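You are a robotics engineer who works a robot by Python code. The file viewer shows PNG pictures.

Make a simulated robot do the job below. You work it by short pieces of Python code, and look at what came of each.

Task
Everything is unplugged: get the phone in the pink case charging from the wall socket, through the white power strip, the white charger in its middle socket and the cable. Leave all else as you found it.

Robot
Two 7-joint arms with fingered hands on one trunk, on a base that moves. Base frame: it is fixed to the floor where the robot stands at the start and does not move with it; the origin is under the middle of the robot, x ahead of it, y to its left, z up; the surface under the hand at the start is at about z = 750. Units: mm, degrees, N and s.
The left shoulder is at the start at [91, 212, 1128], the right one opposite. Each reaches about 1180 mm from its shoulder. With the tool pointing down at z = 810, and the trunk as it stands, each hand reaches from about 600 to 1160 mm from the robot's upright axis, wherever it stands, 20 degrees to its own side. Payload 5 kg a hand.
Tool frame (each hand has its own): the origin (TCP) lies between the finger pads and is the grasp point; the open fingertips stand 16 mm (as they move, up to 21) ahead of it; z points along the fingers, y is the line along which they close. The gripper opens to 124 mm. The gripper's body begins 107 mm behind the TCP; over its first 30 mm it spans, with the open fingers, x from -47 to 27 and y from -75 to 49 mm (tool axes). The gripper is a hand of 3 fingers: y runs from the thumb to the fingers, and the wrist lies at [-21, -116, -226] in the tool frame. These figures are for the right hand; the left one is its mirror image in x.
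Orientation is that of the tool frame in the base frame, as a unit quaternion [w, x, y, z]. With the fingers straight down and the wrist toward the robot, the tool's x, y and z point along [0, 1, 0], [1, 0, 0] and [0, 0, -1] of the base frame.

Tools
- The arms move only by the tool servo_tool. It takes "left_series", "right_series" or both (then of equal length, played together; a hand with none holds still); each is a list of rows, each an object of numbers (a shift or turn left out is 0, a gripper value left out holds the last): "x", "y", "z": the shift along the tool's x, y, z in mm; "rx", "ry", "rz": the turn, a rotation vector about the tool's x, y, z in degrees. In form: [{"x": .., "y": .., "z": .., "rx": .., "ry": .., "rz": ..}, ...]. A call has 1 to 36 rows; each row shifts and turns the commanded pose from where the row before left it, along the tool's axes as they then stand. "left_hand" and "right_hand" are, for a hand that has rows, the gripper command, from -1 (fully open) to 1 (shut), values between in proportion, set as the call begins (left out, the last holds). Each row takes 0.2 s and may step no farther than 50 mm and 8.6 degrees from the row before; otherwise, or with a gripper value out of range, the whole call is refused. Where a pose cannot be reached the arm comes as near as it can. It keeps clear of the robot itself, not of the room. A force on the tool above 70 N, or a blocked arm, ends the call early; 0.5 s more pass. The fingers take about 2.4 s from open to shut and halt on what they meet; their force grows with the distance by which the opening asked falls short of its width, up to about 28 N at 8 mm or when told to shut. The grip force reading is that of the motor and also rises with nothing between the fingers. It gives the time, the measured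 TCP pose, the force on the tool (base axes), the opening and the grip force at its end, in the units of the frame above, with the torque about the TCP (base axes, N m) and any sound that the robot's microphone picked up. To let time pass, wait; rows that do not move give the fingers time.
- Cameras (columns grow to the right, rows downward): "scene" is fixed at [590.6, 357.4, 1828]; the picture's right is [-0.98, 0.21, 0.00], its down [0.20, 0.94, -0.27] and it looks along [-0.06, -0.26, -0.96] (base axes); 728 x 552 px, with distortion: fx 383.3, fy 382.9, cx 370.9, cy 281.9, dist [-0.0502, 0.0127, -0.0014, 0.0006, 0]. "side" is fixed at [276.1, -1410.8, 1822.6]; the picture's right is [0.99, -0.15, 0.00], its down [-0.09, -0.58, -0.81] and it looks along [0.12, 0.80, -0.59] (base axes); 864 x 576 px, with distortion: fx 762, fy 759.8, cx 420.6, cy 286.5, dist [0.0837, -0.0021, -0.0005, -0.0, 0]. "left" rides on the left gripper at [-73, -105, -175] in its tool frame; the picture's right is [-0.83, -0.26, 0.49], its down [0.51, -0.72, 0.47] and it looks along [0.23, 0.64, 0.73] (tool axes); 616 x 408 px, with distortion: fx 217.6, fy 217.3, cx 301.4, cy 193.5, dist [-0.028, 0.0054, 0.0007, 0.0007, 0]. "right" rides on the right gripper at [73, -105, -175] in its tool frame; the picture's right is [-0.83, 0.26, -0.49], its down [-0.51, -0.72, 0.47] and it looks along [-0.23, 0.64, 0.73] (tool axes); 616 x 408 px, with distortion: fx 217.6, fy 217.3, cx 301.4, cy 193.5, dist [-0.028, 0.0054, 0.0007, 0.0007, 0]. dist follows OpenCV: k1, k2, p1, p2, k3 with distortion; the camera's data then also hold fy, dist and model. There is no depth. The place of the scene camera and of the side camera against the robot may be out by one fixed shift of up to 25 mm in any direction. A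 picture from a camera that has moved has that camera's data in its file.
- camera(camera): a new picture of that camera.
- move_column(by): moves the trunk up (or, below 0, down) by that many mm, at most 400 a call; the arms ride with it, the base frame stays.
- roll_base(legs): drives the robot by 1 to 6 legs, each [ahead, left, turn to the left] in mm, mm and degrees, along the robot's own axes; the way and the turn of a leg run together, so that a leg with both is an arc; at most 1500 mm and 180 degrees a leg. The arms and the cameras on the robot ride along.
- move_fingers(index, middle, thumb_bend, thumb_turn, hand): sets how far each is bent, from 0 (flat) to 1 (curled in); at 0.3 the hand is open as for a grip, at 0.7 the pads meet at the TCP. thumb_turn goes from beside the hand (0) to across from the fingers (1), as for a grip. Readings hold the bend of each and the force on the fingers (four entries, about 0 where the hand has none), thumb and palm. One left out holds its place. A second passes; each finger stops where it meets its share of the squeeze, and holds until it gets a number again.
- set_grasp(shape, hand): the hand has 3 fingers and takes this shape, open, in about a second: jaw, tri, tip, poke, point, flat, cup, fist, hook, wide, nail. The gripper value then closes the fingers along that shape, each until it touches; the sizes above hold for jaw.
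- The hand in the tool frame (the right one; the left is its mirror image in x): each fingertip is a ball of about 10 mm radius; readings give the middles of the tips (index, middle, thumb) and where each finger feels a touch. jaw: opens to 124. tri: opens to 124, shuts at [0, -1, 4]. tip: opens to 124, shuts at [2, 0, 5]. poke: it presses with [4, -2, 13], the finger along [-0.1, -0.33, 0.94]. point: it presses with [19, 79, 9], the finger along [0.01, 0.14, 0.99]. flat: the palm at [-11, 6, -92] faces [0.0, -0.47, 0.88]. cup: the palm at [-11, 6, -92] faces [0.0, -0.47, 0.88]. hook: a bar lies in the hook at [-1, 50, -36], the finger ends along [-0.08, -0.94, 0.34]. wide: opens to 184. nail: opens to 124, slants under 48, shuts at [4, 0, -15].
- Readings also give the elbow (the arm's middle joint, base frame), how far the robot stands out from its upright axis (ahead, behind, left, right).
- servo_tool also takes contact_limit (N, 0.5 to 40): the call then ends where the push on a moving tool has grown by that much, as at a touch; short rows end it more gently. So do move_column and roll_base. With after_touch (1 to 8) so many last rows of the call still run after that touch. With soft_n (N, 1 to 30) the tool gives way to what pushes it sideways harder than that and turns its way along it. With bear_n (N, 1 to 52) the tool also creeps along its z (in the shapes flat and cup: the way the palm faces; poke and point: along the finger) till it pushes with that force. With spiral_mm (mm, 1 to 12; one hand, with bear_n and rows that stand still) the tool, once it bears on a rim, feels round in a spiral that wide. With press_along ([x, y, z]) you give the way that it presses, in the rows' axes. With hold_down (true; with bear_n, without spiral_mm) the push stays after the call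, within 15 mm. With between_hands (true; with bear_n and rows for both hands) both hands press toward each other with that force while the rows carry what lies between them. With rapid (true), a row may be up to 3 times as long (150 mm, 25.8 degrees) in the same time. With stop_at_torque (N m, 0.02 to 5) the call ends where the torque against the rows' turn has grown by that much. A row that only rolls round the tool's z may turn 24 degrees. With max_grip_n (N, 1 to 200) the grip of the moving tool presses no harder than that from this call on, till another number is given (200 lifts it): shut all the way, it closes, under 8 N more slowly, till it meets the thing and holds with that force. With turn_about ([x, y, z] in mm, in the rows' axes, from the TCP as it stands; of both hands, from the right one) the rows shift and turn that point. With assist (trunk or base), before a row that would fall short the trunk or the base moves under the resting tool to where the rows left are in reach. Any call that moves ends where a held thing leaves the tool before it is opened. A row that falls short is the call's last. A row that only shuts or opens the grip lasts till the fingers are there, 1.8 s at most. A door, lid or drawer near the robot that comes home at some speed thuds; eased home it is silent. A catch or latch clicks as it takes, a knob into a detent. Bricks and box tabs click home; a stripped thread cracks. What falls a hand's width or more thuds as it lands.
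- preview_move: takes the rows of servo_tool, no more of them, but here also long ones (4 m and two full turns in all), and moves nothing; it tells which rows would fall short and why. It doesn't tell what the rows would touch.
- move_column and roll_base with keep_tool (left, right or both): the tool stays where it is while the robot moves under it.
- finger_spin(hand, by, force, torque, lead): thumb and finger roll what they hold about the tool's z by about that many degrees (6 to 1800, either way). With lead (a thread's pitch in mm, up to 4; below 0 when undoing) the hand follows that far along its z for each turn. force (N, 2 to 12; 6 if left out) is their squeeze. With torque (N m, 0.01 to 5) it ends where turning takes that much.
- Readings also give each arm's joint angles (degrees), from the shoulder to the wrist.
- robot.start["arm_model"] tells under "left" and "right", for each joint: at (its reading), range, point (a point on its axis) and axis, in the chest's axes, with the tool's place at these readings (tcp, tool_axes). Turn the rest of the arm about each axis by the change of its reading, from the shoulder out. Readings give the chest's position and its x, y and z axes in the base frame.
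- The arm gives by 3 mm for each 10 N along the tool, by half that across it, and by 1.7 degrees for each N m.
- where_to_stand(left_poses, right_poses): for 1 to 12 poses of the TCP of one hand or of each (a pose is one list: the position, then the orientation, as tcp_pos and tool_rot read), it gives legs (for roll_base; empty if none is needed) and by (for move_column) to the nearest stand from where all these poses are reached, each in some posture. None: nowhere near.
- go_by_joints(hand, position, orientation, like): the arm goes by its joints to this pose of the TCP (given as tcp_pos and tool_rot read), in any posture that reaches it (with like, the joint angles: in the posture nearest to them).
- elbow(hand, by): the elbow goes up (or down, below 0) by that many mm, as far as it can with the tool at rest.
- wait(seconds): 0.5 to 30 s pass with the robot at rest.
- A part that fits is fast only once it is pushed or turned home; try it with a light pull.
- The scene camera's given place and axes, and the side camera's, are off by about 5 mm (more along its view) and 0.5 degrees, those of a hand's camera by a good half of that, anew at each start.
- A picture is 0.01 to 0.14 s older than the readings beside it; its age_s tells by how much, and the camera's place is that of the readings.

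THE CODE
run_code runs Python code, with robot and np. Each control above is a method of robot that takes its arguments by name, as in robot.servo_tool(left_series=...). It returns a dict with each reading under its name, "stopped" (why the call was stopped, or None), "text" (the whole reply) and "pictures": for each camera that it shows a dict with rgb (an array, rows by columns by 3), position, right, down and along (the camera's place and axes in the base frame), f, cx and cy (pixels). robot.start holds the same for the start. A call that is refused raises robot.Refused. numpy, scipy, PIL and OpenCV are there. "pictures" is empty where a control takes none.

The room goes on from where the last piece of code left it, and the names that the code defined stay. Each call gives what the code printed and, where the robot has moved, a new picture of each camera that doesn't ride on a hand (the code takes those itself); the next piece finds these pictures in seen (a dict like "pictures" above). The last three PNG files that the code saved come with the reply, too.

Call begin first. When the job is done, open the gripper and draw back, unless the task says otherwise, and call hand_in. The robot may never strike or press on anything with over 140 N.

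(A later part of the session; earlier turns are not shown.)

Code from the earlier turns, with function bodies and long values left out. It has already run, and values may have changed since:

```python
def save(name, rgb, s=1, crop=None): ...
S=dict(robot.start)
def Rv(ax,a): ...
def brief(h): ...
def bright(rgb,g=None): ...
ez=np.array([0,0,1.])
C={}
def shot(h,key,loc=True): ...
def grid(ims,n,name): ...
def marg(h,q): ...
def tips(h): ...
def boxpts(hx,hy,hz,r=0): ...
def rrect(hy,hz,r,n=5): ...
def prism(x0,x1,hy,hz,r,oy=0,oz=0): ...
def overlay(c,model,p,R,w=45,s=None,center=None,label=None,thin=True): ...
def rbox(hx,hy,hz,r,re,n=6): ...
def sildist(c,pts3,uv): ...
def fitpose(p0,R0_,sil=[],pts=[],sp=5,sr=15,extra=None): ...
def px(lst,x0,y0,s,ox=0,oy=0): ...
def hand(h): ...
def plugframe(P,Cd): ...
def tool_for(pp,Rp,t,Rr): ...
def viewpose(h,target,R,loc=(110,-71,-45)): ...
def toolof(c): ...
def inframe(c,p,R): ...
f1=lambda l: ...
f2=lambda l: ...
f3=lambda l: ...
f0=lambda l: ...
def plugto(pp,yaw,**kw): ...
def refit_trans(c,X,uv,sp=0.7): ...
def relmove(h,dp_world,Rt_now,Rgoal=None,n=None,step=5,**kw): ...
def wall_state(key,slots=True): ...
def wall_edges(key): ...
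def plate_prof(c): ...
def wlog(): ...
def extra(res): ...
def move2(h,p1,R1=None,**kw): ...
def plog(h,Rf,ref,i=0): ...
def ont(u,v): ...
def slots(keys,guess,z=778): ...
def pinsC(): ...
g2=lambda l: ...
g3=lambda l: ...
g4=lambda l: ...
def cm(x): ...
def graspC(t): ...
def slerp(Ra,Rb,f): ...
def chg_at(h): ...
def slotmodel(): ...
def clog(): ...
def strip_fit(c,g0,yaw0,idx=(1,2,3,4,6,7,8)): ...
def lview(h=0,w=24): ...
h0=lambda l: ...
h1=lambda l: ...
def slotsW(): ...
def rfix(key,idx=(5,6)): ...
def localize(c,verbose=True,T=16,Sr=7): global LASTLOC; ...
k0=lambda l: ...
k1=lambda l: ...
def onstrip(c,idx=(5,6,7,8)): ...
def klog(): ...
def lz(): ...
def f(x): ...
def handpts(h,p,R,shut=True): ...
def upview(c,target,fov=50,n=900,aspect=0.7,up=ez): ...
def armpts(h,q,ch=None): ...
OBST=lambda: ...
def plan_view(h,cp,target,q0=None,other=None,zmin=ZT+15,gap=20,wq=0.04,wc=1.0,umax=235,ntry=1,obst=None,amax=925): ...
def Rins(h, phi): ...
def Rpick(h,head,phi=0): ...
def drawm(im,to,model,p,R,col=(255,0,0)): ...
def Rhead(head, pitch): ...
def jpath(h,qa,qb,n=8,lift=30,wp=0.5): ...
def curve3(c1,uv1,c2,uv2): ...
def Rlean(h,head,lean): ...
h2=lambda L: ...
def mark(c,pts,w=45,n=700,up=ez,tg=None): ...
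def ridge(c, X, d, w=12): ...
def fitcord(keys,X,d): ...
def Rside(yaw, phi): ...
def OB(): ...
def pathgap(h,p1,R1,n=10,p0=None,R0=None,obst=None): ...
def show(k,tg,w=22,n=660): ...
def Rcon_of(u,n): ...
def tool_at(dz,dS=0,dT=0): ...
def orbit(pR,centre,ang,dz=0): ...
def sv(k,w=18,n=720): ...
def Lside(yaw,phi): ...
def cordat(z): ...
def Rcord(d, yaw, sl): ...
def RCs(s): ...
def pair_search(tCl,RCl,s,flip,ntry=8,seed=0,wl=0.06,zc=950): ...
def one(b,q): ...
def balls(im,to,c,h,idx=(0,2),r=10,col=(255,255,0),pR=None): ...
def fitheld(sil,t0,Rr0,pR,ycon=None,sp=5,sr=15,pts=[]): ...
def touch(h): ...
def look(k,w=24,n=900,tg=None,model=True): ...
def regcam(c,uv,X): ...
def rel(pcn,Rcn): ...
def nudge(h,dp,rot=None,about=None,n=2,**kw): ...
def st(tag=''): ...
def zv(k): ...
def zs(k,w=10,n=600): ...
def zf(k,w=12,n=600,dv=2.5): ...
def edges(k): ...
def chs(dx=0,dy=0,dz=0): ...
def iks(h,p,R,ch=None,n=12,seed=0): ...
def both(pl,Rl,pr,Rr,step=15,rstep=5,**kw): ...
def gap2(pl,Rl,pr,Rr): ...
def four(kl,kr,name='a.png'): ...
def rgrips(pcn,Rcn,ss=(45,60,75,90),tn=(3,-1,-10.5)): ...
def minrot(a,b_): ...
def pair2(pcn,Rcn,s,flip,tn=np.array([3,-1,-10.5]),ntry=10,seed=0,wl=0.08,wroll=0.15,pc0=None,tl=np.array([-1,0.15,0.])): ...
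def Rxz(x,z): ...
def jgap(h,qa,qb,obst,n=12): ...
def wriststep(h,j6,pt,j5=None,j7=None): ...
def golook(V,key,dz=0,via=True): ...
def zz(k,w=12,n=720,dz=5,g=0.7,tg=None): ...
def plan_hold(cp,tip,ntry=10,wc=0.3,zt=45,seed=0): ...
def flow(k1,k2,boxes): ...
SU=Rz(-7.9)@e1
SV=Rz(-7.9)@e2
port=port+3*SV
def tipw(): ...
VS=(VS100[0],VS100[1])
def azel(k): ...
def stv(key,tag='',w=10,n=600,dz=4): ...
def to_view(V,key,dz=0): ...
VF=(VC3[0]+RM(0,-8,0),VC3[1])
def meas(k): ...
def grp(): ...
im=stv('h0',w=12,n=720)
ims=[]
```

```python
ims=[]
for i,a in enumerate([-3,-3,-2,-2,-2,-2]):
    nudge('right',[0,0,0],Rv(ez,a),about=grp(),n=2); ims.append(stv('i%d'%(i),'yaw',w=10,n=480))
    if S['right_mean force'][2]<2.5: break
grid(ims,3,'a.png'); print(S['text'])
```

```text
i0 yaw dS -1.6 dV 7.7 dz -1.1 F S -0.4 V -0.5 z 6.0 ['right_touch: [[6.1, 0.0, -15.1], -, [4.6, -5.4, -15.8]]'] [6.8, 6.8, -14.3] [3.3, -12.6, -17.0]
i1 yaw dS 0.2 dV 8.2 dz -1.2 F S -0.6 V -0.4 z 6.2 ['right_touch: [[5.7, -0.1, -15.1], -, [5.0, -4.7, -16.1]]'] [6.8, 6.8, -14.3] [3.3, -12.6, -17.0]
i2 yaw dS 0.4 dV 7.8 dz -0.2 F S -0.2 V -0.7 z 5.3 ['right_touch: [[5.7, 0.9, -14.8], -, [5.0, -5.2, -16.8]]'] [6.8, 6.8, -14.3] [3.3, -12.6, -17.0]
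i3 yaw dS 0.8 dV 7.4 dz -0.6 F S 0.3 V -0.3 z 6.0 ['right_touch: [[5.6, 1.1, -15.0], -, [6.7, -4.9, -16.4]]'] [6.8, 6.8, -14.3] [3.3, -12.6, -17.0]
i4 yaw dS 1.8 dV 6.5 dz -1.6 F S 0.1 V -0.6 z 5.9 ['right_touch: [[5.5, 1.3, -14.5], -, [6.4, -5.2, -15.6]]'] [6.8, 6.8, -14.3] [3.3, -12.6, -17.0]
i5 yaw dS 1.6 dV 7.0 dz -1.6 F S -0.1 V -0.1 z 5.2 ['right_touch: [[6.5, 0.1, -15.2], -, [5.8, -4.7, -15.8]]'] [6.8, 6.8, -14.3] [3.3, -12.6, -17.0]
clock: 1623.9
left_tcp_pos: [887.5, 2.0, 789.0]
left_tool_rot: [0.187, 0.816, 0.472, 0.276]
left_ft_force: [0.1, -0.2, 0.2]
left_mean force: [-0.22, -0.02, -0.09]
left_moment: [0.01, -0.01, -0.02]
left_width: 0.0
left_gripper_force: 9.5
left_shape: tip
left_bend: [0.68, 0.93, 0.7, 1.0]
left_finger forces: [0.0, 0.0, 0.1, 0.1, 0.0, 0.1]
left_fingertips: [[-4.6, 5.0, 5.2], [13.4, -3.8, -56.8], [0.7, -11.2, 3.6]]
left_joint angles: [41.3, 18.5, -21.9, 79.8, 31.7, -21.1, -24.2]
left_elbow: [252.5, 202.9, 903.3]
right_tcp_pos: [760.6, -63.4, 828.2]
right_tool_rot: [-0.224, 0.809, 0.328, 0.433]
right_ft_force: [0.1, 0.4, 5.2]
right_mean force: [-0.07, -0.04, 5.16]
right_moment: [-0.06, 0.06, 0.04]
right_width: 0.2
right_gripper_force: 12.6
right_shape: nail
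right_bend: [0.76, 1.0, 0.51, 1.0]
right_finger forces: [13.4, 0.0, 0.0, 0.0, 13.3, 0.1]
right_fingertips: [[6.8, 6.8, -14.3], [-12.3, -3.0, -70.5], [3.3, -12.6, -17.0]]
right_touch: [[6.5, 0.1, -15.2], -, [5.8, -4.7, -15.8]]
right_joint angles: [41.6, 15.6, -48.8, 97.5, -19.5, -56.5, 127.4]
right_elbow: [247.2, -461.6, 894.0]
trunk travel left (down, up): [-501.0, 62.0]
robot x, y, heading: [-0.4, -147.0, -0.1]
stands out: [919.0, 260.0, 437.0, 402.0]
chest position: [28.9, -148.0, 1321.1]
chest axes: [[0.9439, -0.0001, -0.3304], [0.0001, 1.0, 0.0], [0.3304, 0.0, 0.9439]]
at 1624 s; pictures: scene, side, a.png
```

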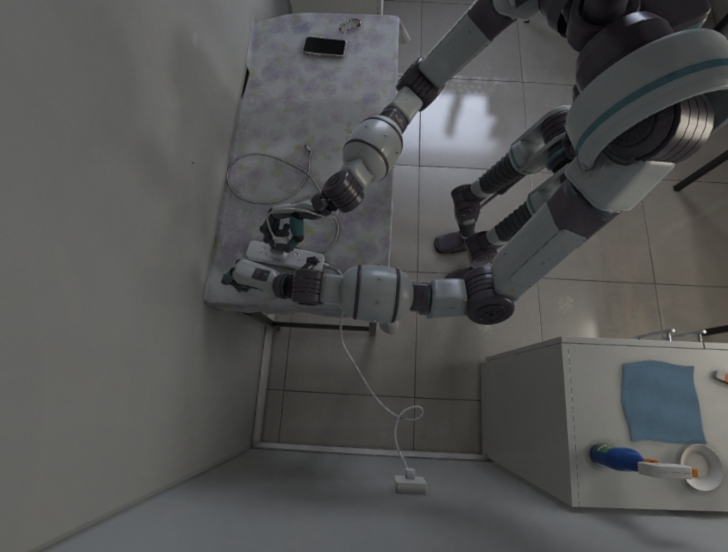

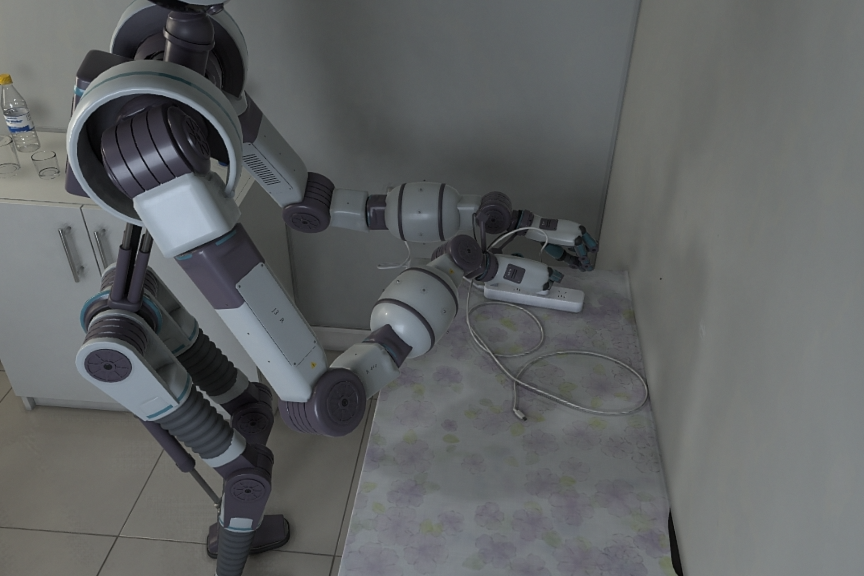

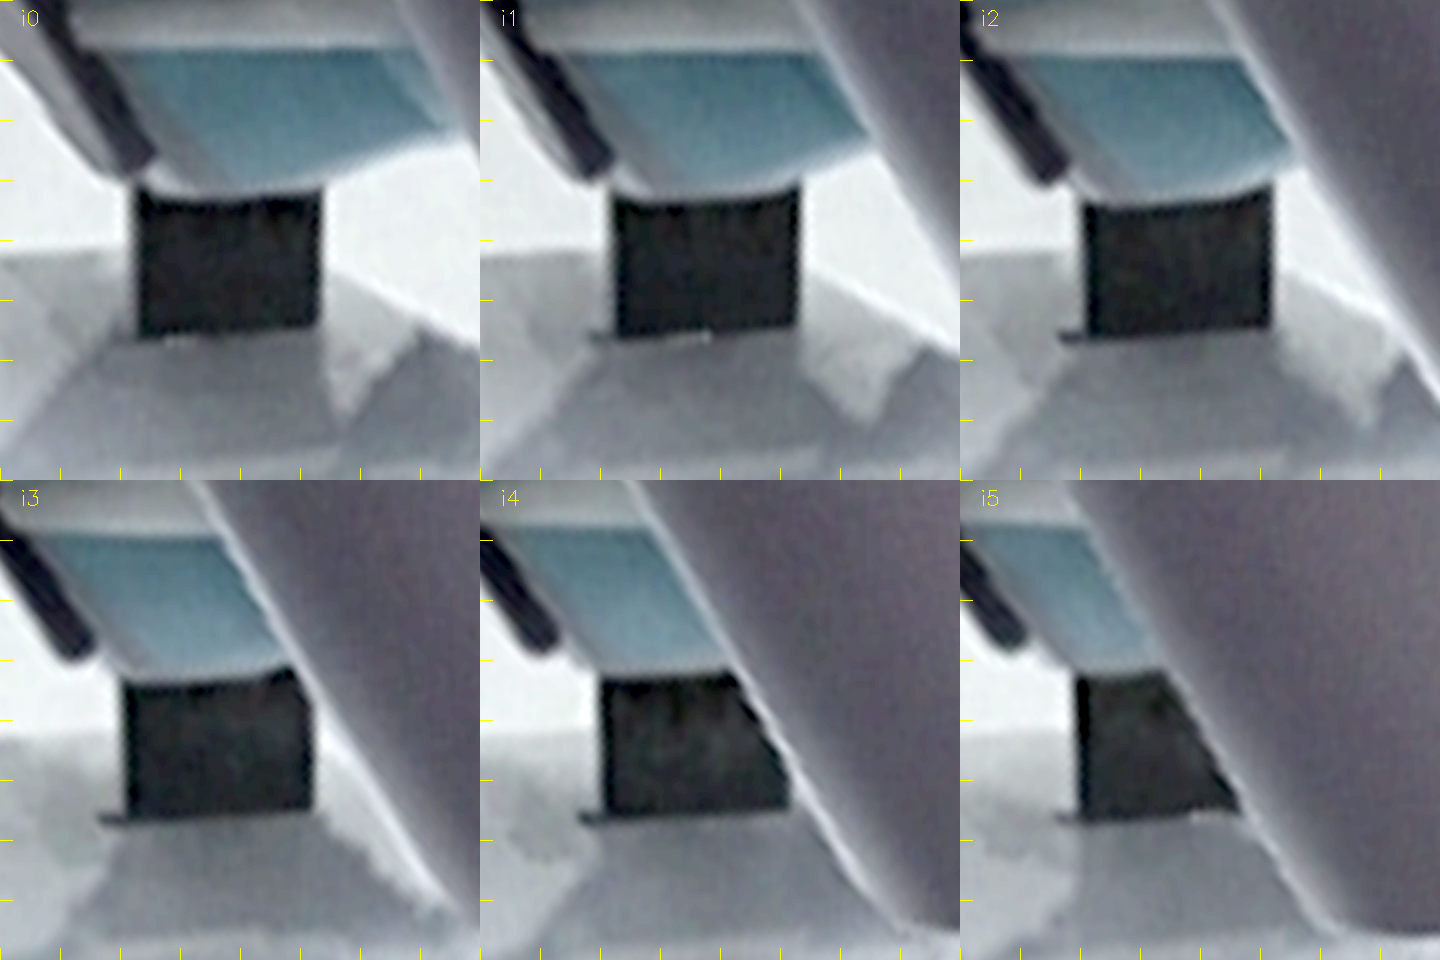

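```python
ims=[]
for a in [3,3]:
    nudge('right',[0,0,0],Rv(ez,a),about=grp(),n=2)
ims.append(stv('j0','yaw',w=10,n=480))
nudge('right',-1.5*ez+0.7*SV); ims.append(stv('j1','push',w=10,n=480))
nudge('right',-1.5*ez+0.3*SV); ims.append(stv('j2','push',w=10,n=480))
grid(ims,3,'a.png')
```

```text
j0 yaw dS 1.0 dV 7.3 dz -1.9 F S 0.4 V 0.4 z 5.9 ['right_touch: [[5.0, -0.8, -15.1], -, [5.3, -4.8, -17.0]]'] [5.7, 7.8, -15.6] [3.3, -12.6, -17.0]
j1 push dS -0.0 dV 8.9 dz -3.1 F S -0.1 V -0.5 z 8.8 ['right_touch: [[5.3, -0.3, -14.3], -, [5.8, -5.2, -15.4]]'] [5.7, 7.8, -15.6] [3.3, -12.6, -17.0]
j2 push dS 0.2 dV 9.8 dz -2.4 F S 0.3 V 0.3 z 10.6 ['right_touch: [[5.2, 0.6, -16.1], -, [5.2, -4.8, -16.1]]'] [5.7, 7.8, -15.6] [3.3, -12.6, -17.0]
at 1632 s; pictures: scene, side, a.png
```

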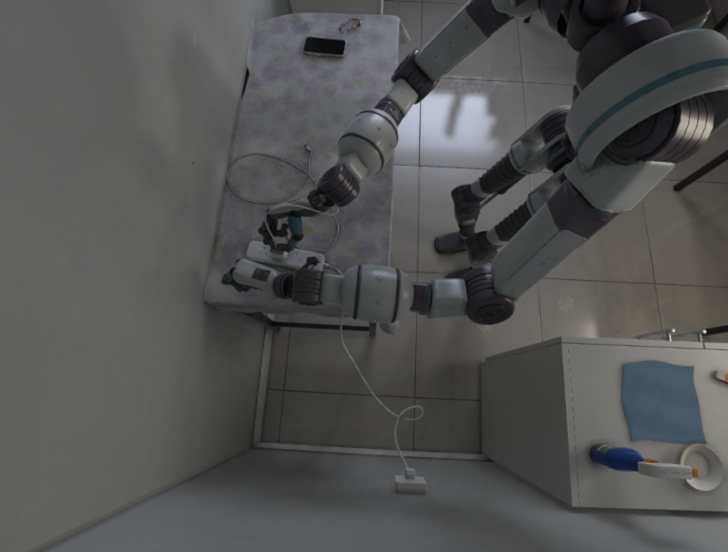

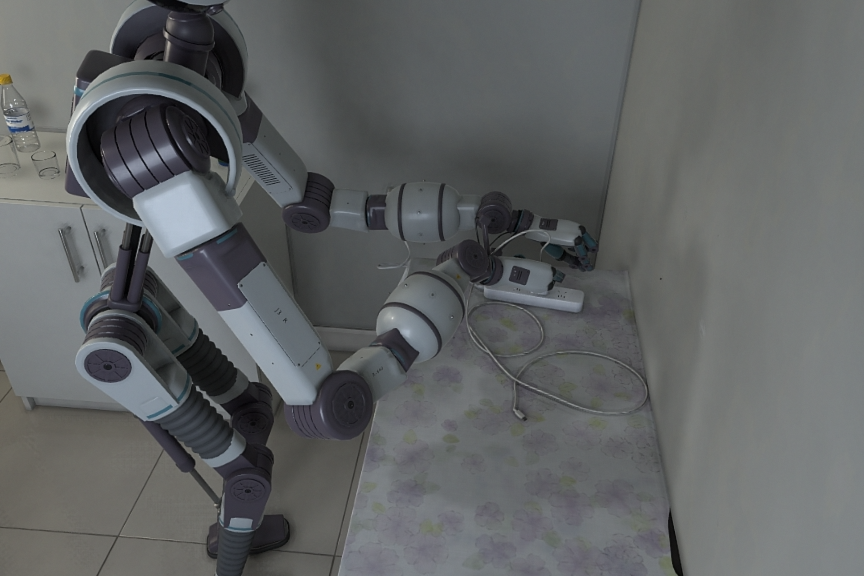

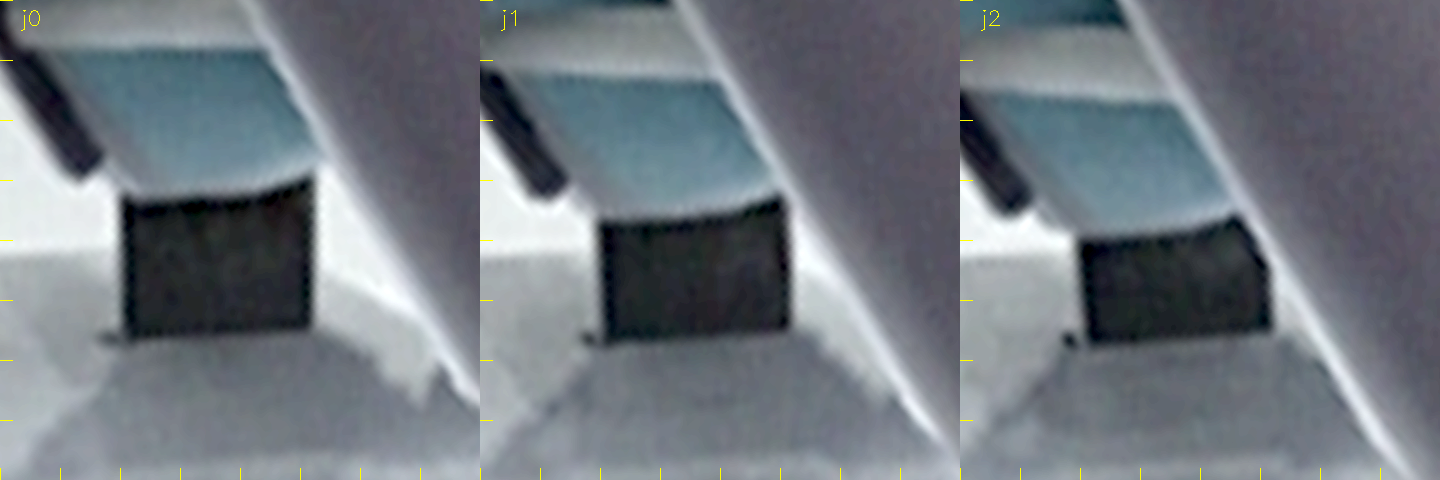

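```python
to_view(VF,'j3')
im=stv('j3',w=16,n=800,dz=8); save('a.png',im)
```

```text
path gap 42 zmin 788 amax 911 rot 21
j3 d 111 az 53.3 el 28.6
[ 55.  27. -41.  75.  54. -28. -40.]
j3  dS 0.4 dV 8.4 dz -3.5 F S -0.1 V 1.3 z 10.0 ['right_touch: [[5.4, 0.3, -15.4], -, [5.1, -6.2, -16.4]]'] [7.0, 5.9, -14.4] [2.0, -14.2, -17.0]
at 1640 s; pictures: scene, side, a.png
```

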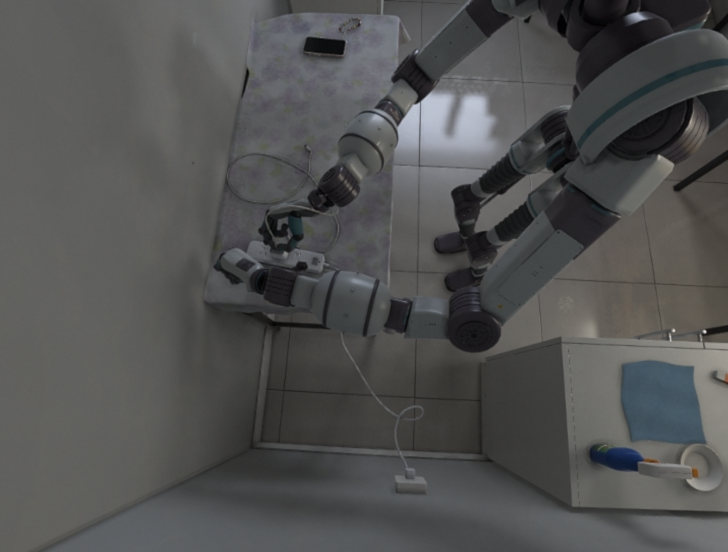

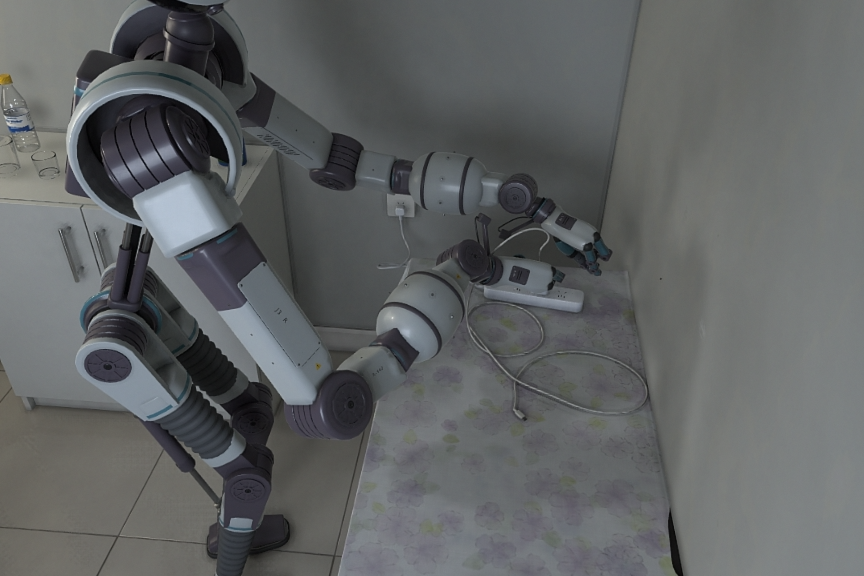

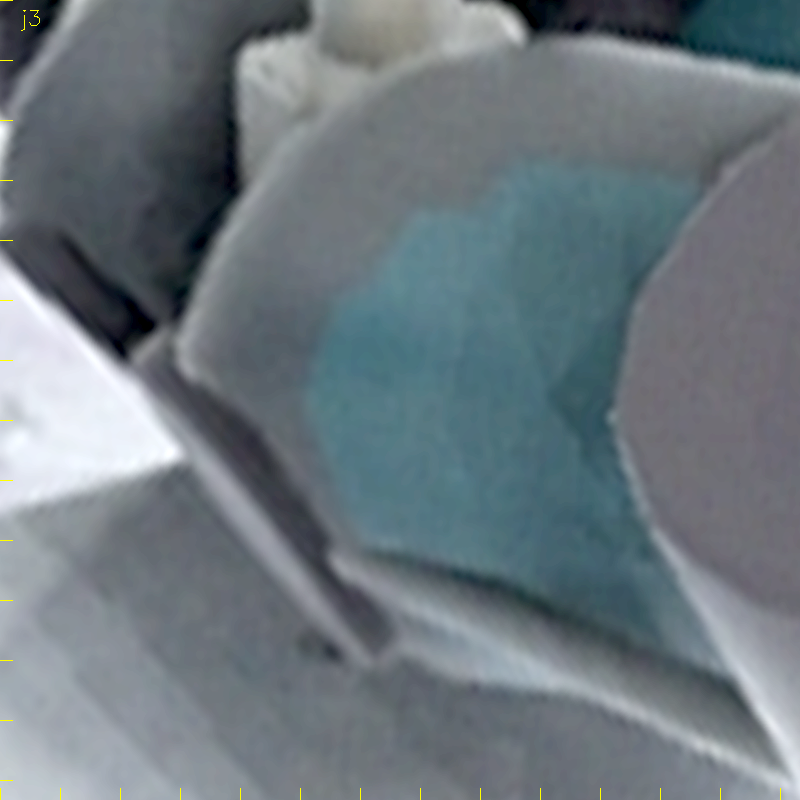

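```python
to_view(VS,'j4',dz=4)
im=stv('j4',w=18,n=800,dz=10); save('a.png',im)
print([k for k in C if len(k)<=3][-60:])
```

```text
path gap 48 zmin 794 amax 925 rot 53
j4 d 101 az 0.4 el 21.1
[  70.   10.  -36.   38.  110.  -69. -124.]
j4  dS 0.0 dV 9.1 dz -3.7 F S 0.2 V 1.4 z 9.5 ['right_touch: [[5.3, 0.2, -16.1], -, [5.1, -5.8, -15.9]]'] [7.0, 5.9, -14.4] [2.0, -14.2, -17.0]
['a0', 'a1', 'a2', 'a3', 'a4', 'a5', 'a6', 'b0', 'b1', 'b2', 'b3', 'b4', 'c0', 'c1', 'c2', 'c3', 'c4', 'c5', 'c6', 'd0', 'd1', 'd2', 'd3', 'd4', 'd5', 'd6', 'd7', 'e0', 'e1', 'e2', 'e3', 'f0', 'f1', 'f2', 'f3', 'f4', 'f5', 'g0', 'g1', 'g2', 'g3', 'g4', 'g5', 'h0', 'h0r', 'h1', 'h2', 'h3', 'h4', 'i0', 'i1', 'i2', 'i3', 'i4', 'i5', 'j0', 'j1', 'j2', 'j3', 'j4']
at 1649 s; pictures: scene, side, a.png
```

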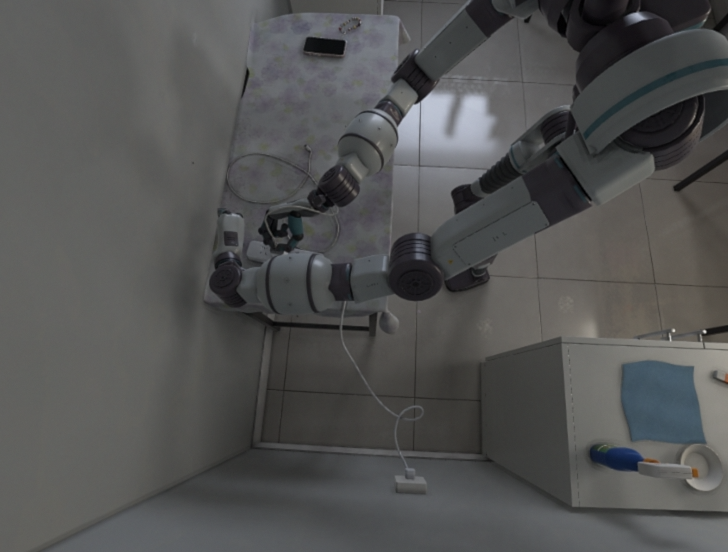

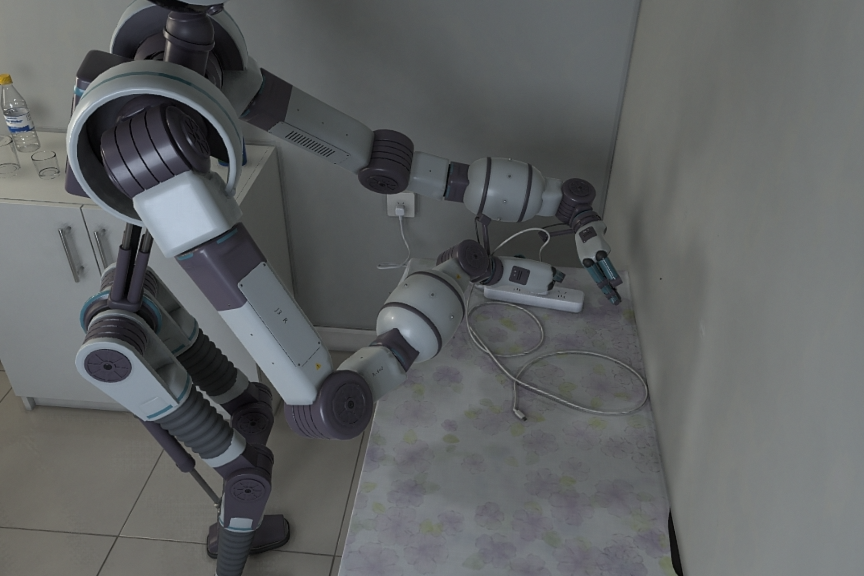

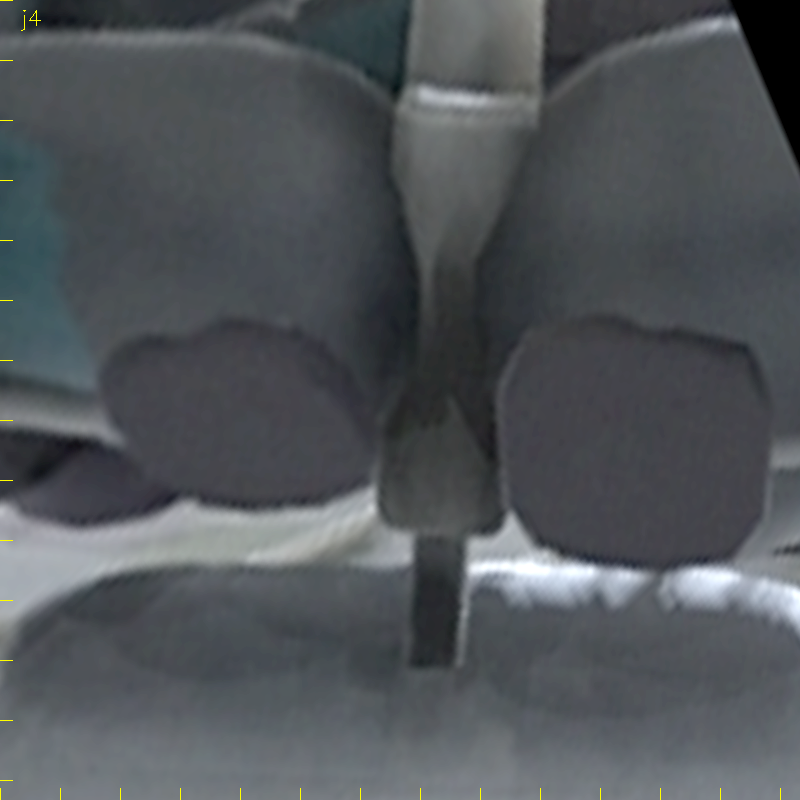

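```python
ks=[]
for k in [k for k in C if len(k)<=3][-60:]:
    d=C[k]['position']-port; az=np.degrees(np.arctan2(-d@SU,d@SV))
    if abs(az)<8 and np.linalg.norm(d)<130: ks.append(k)
print(ks)
ims=[zz(k,w=18,n=480,dz=10)[0] for k in ks[-6:]]
grid(ims,3,'a.png')
save('b.png',zz('j4',w=6,n=720,dz=1)[0])
```

```text
['a6', 'b0', 'b1', 'b2', 'b3', 'c6', 'd0', 'd1', 'd2', 'd3', 'd4', 'j4']
at 1649 s; pictures: a.png, b.png
```

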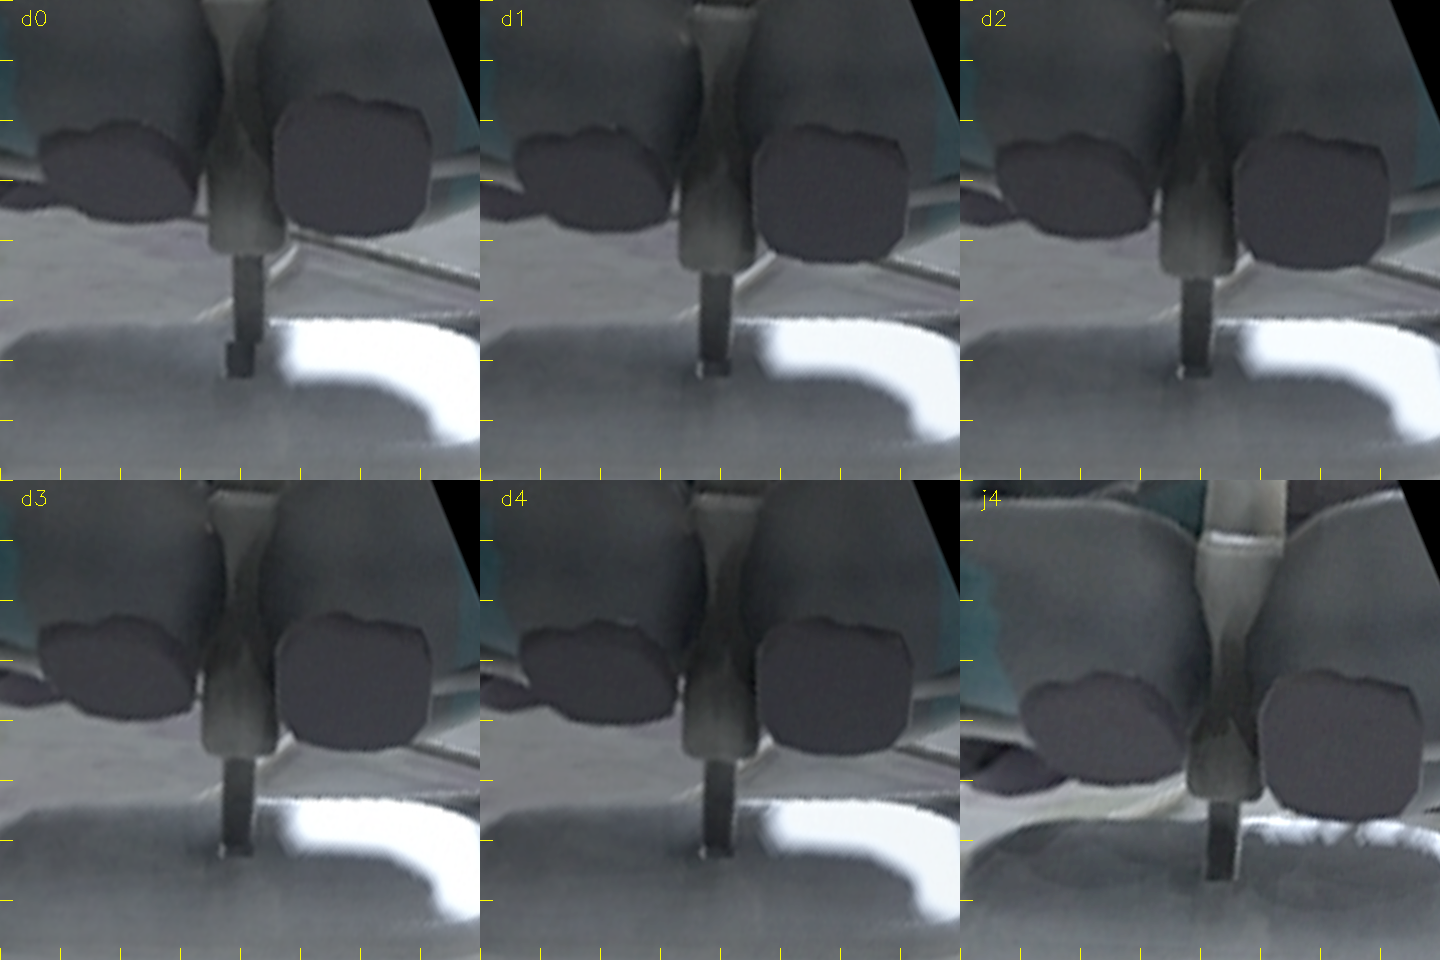

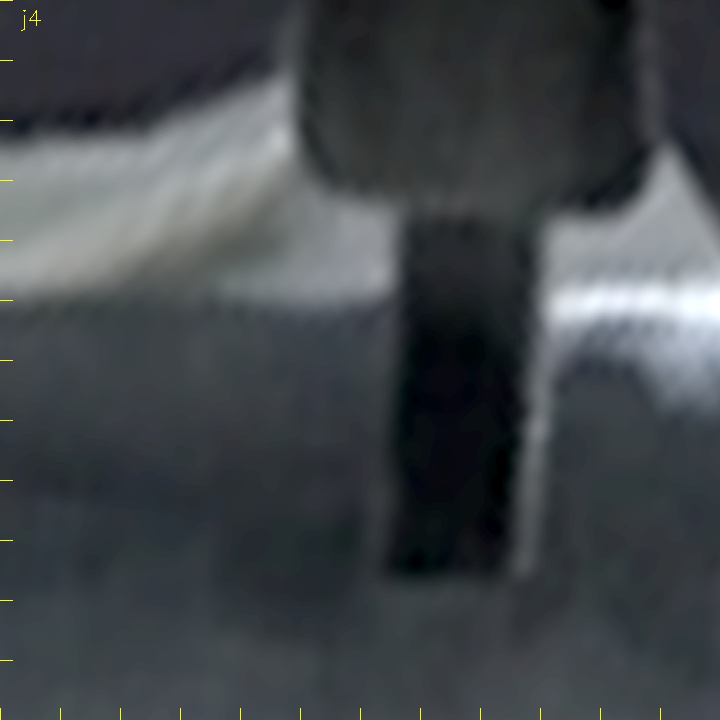

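```python
import linecache
ims=[]
nudge('right',0.8*SU+0.3*SV); ims.append(stv('k0','S+',w=18,n=600,dz=10))
nudge('right',0.6*SU,Rv(SV,1.5),about=grp()); ims.append(stv('k1','S+',w=18,n=600,dz=10))
grid(ims,2,'a.png')
```

```text
k0 S+ dS 1.2 dV 8.2 dz -3.0 F S -0.5 V 0.5 z 8.9 ['right_touch: [[4.6, -0.5, -15.5], -, [4.5, -6.4, -16.3]]'] [5.8, 6.9, -15.3] [2.0, -14.2, -17.0]
k1 S+ dS 1.5 dV 8.5 dz -3.5 F S -0.4 V 0.6 z 9.0 ['right_touch: [[5.1, -0.4, -16.1], -, [5.0, -6.3, -15.6]]'] [5.8, 6.9, -15.3] [2.0, -14.2, -17.0]
at 1654 s; pictures: scene, side, a.png
```

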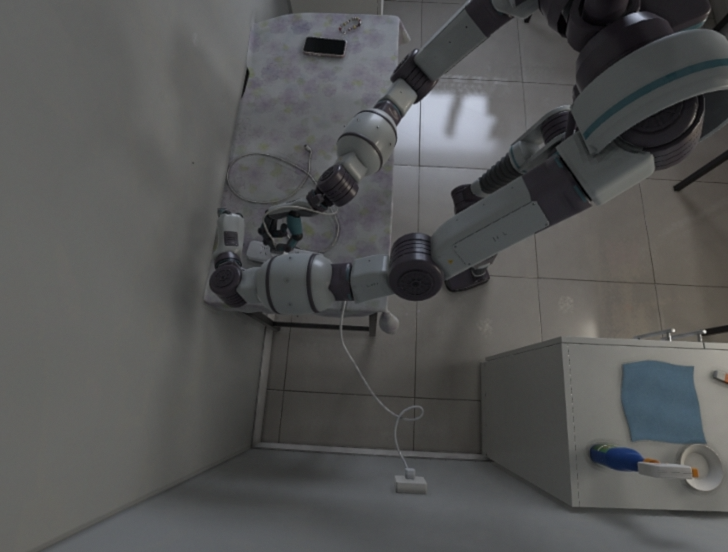

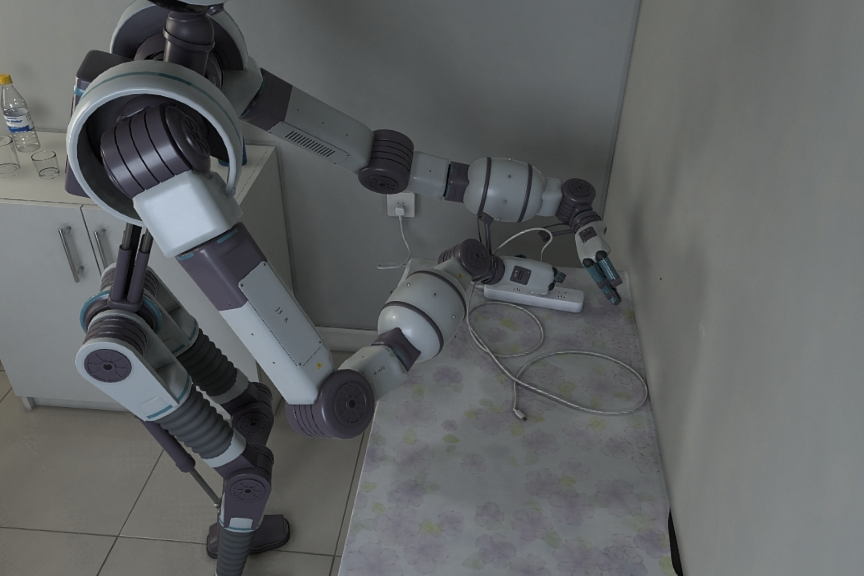

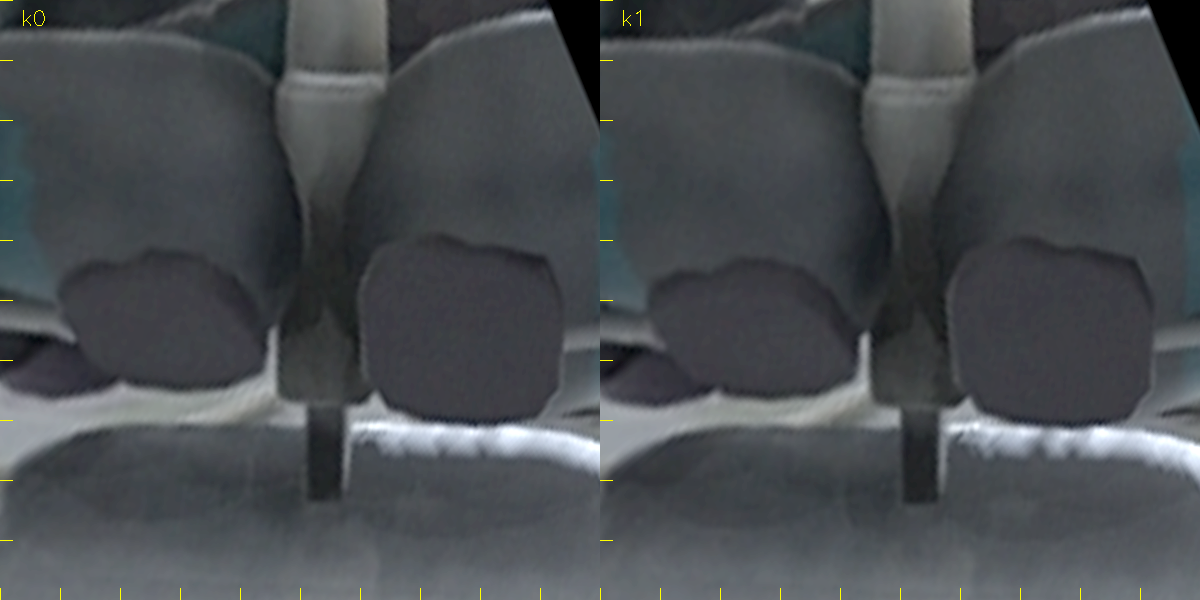

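```python
ims=[]
for i in range(3):
    nudge('right',-0.3*ez,Rv(ez,1.5),about=grp()); ims.append(stv('k%d'%(i+2),'yaw',w=9,n=600,dz=3))
ims=[zz('k1',w=9,n=600,dz=3)[0]]+ims
grid(ims,2,'a.png')
```

```text
k2 yaw dS 0.7 dV 8.2 dz -3.4 F S -0.6 V 1.7 z 9.3 ['right_touch: [[4.3, 0.1, -14.7], -, [4.9, -6.5, -16.5]]'] [5.8, 6.9, -15.3] [3.4, -13.8, -17.5]
k3 yaw dS 0.6 dV 9.5 dz -5.8 F S -0.7 V 0.7 z 1.3 ['right_touch: [[6.1, -1.5, -13.8], -, [3.6, -4.6, -14.2]]'] [7.3, 2.6, -15.9] [2.6, -11.2, -16.8]
k4 yaw dS 0.2 dV 9.9 dz -6.2 F S -1.1 V 0.1 z 2.2 ['right_touch: [[6.4, -1.9, -13.9], -, [4.3, -4.2, -13.3]]'] [7.3, 2.6, -15.9] [2.6, -11.2, -16.8]
at 1662 s; pictures: scene, side, a.png
```

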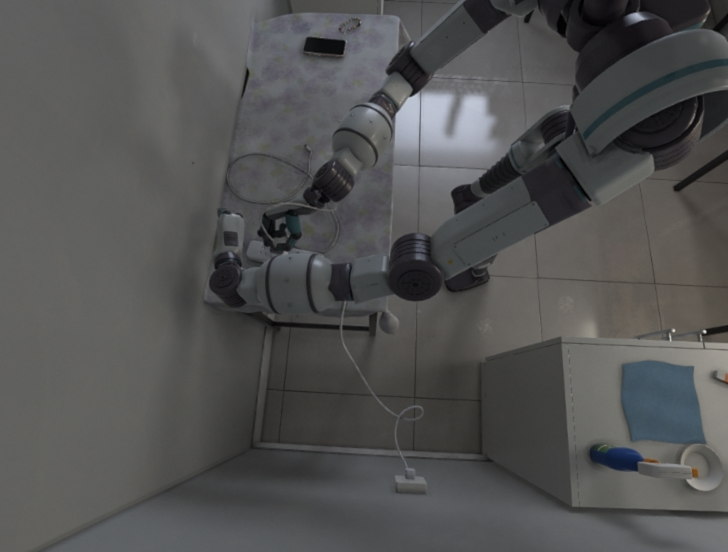

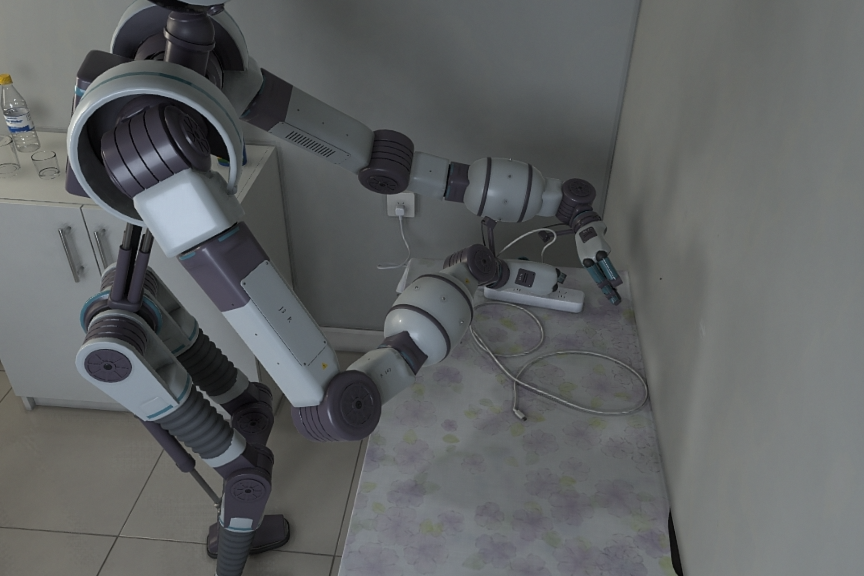

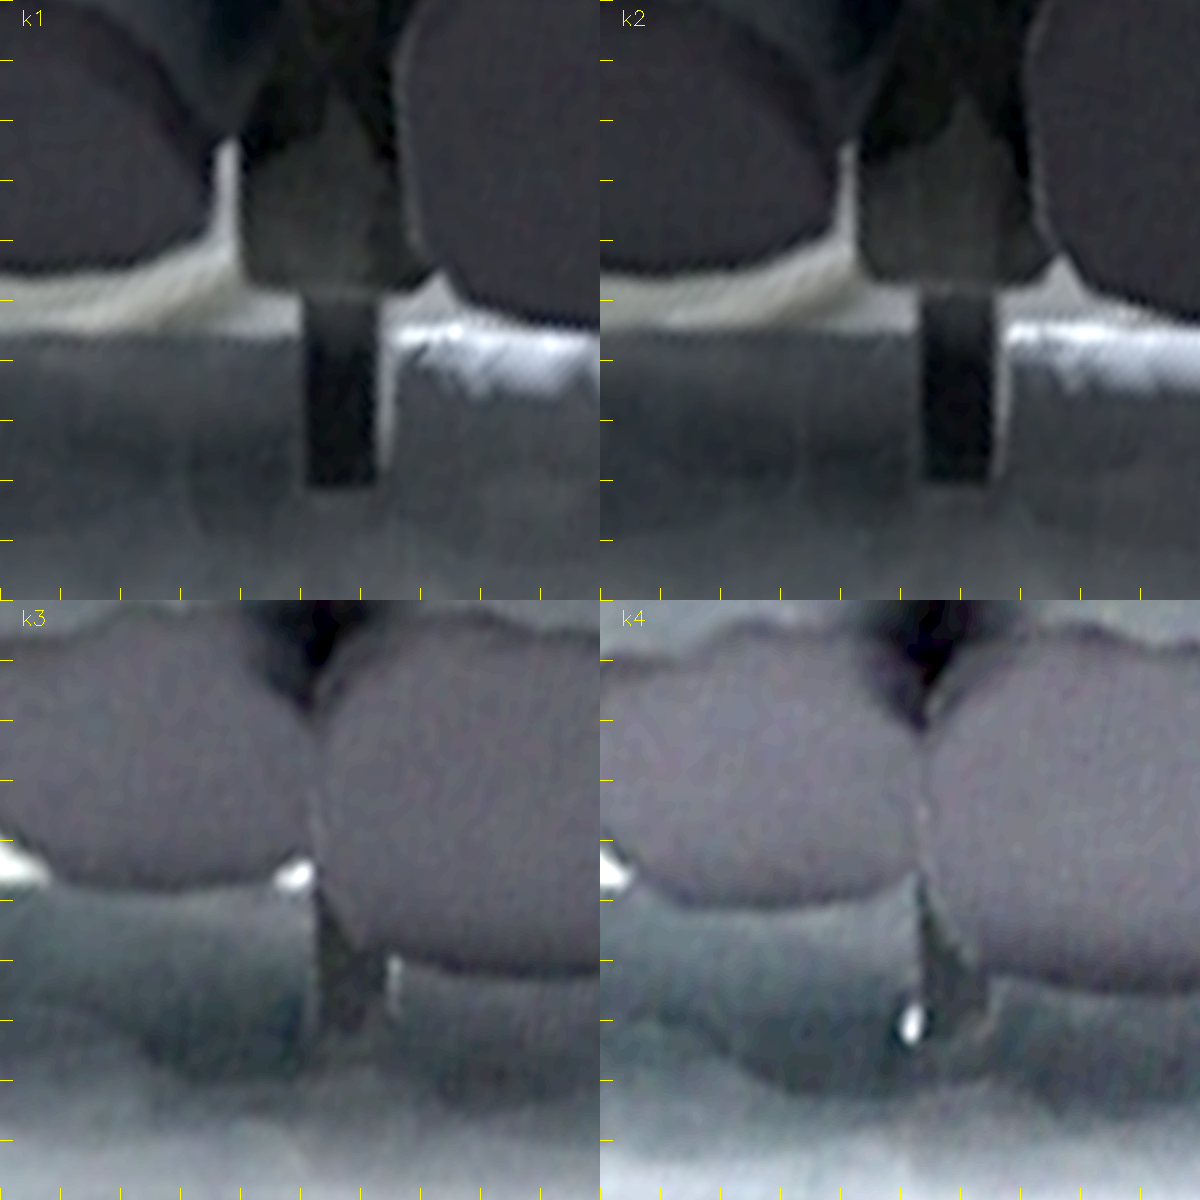

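```python
shot('right','k4r',loc=False)
save('a.png',bright(C['k4']['rgb']),2); save('b.png',bright(C['k4r']['rgb']),2); save('c.png',zz('k4',w=45,n=900,dz=15)[0]); print(S['right_finger forces'],S['right_width'])
```

```text
[11.4, 0.0, 0.0, 0.0, 12.5, 0.0] 0.0
at 1664 s; pictures: a.png, b.png, c.png
```

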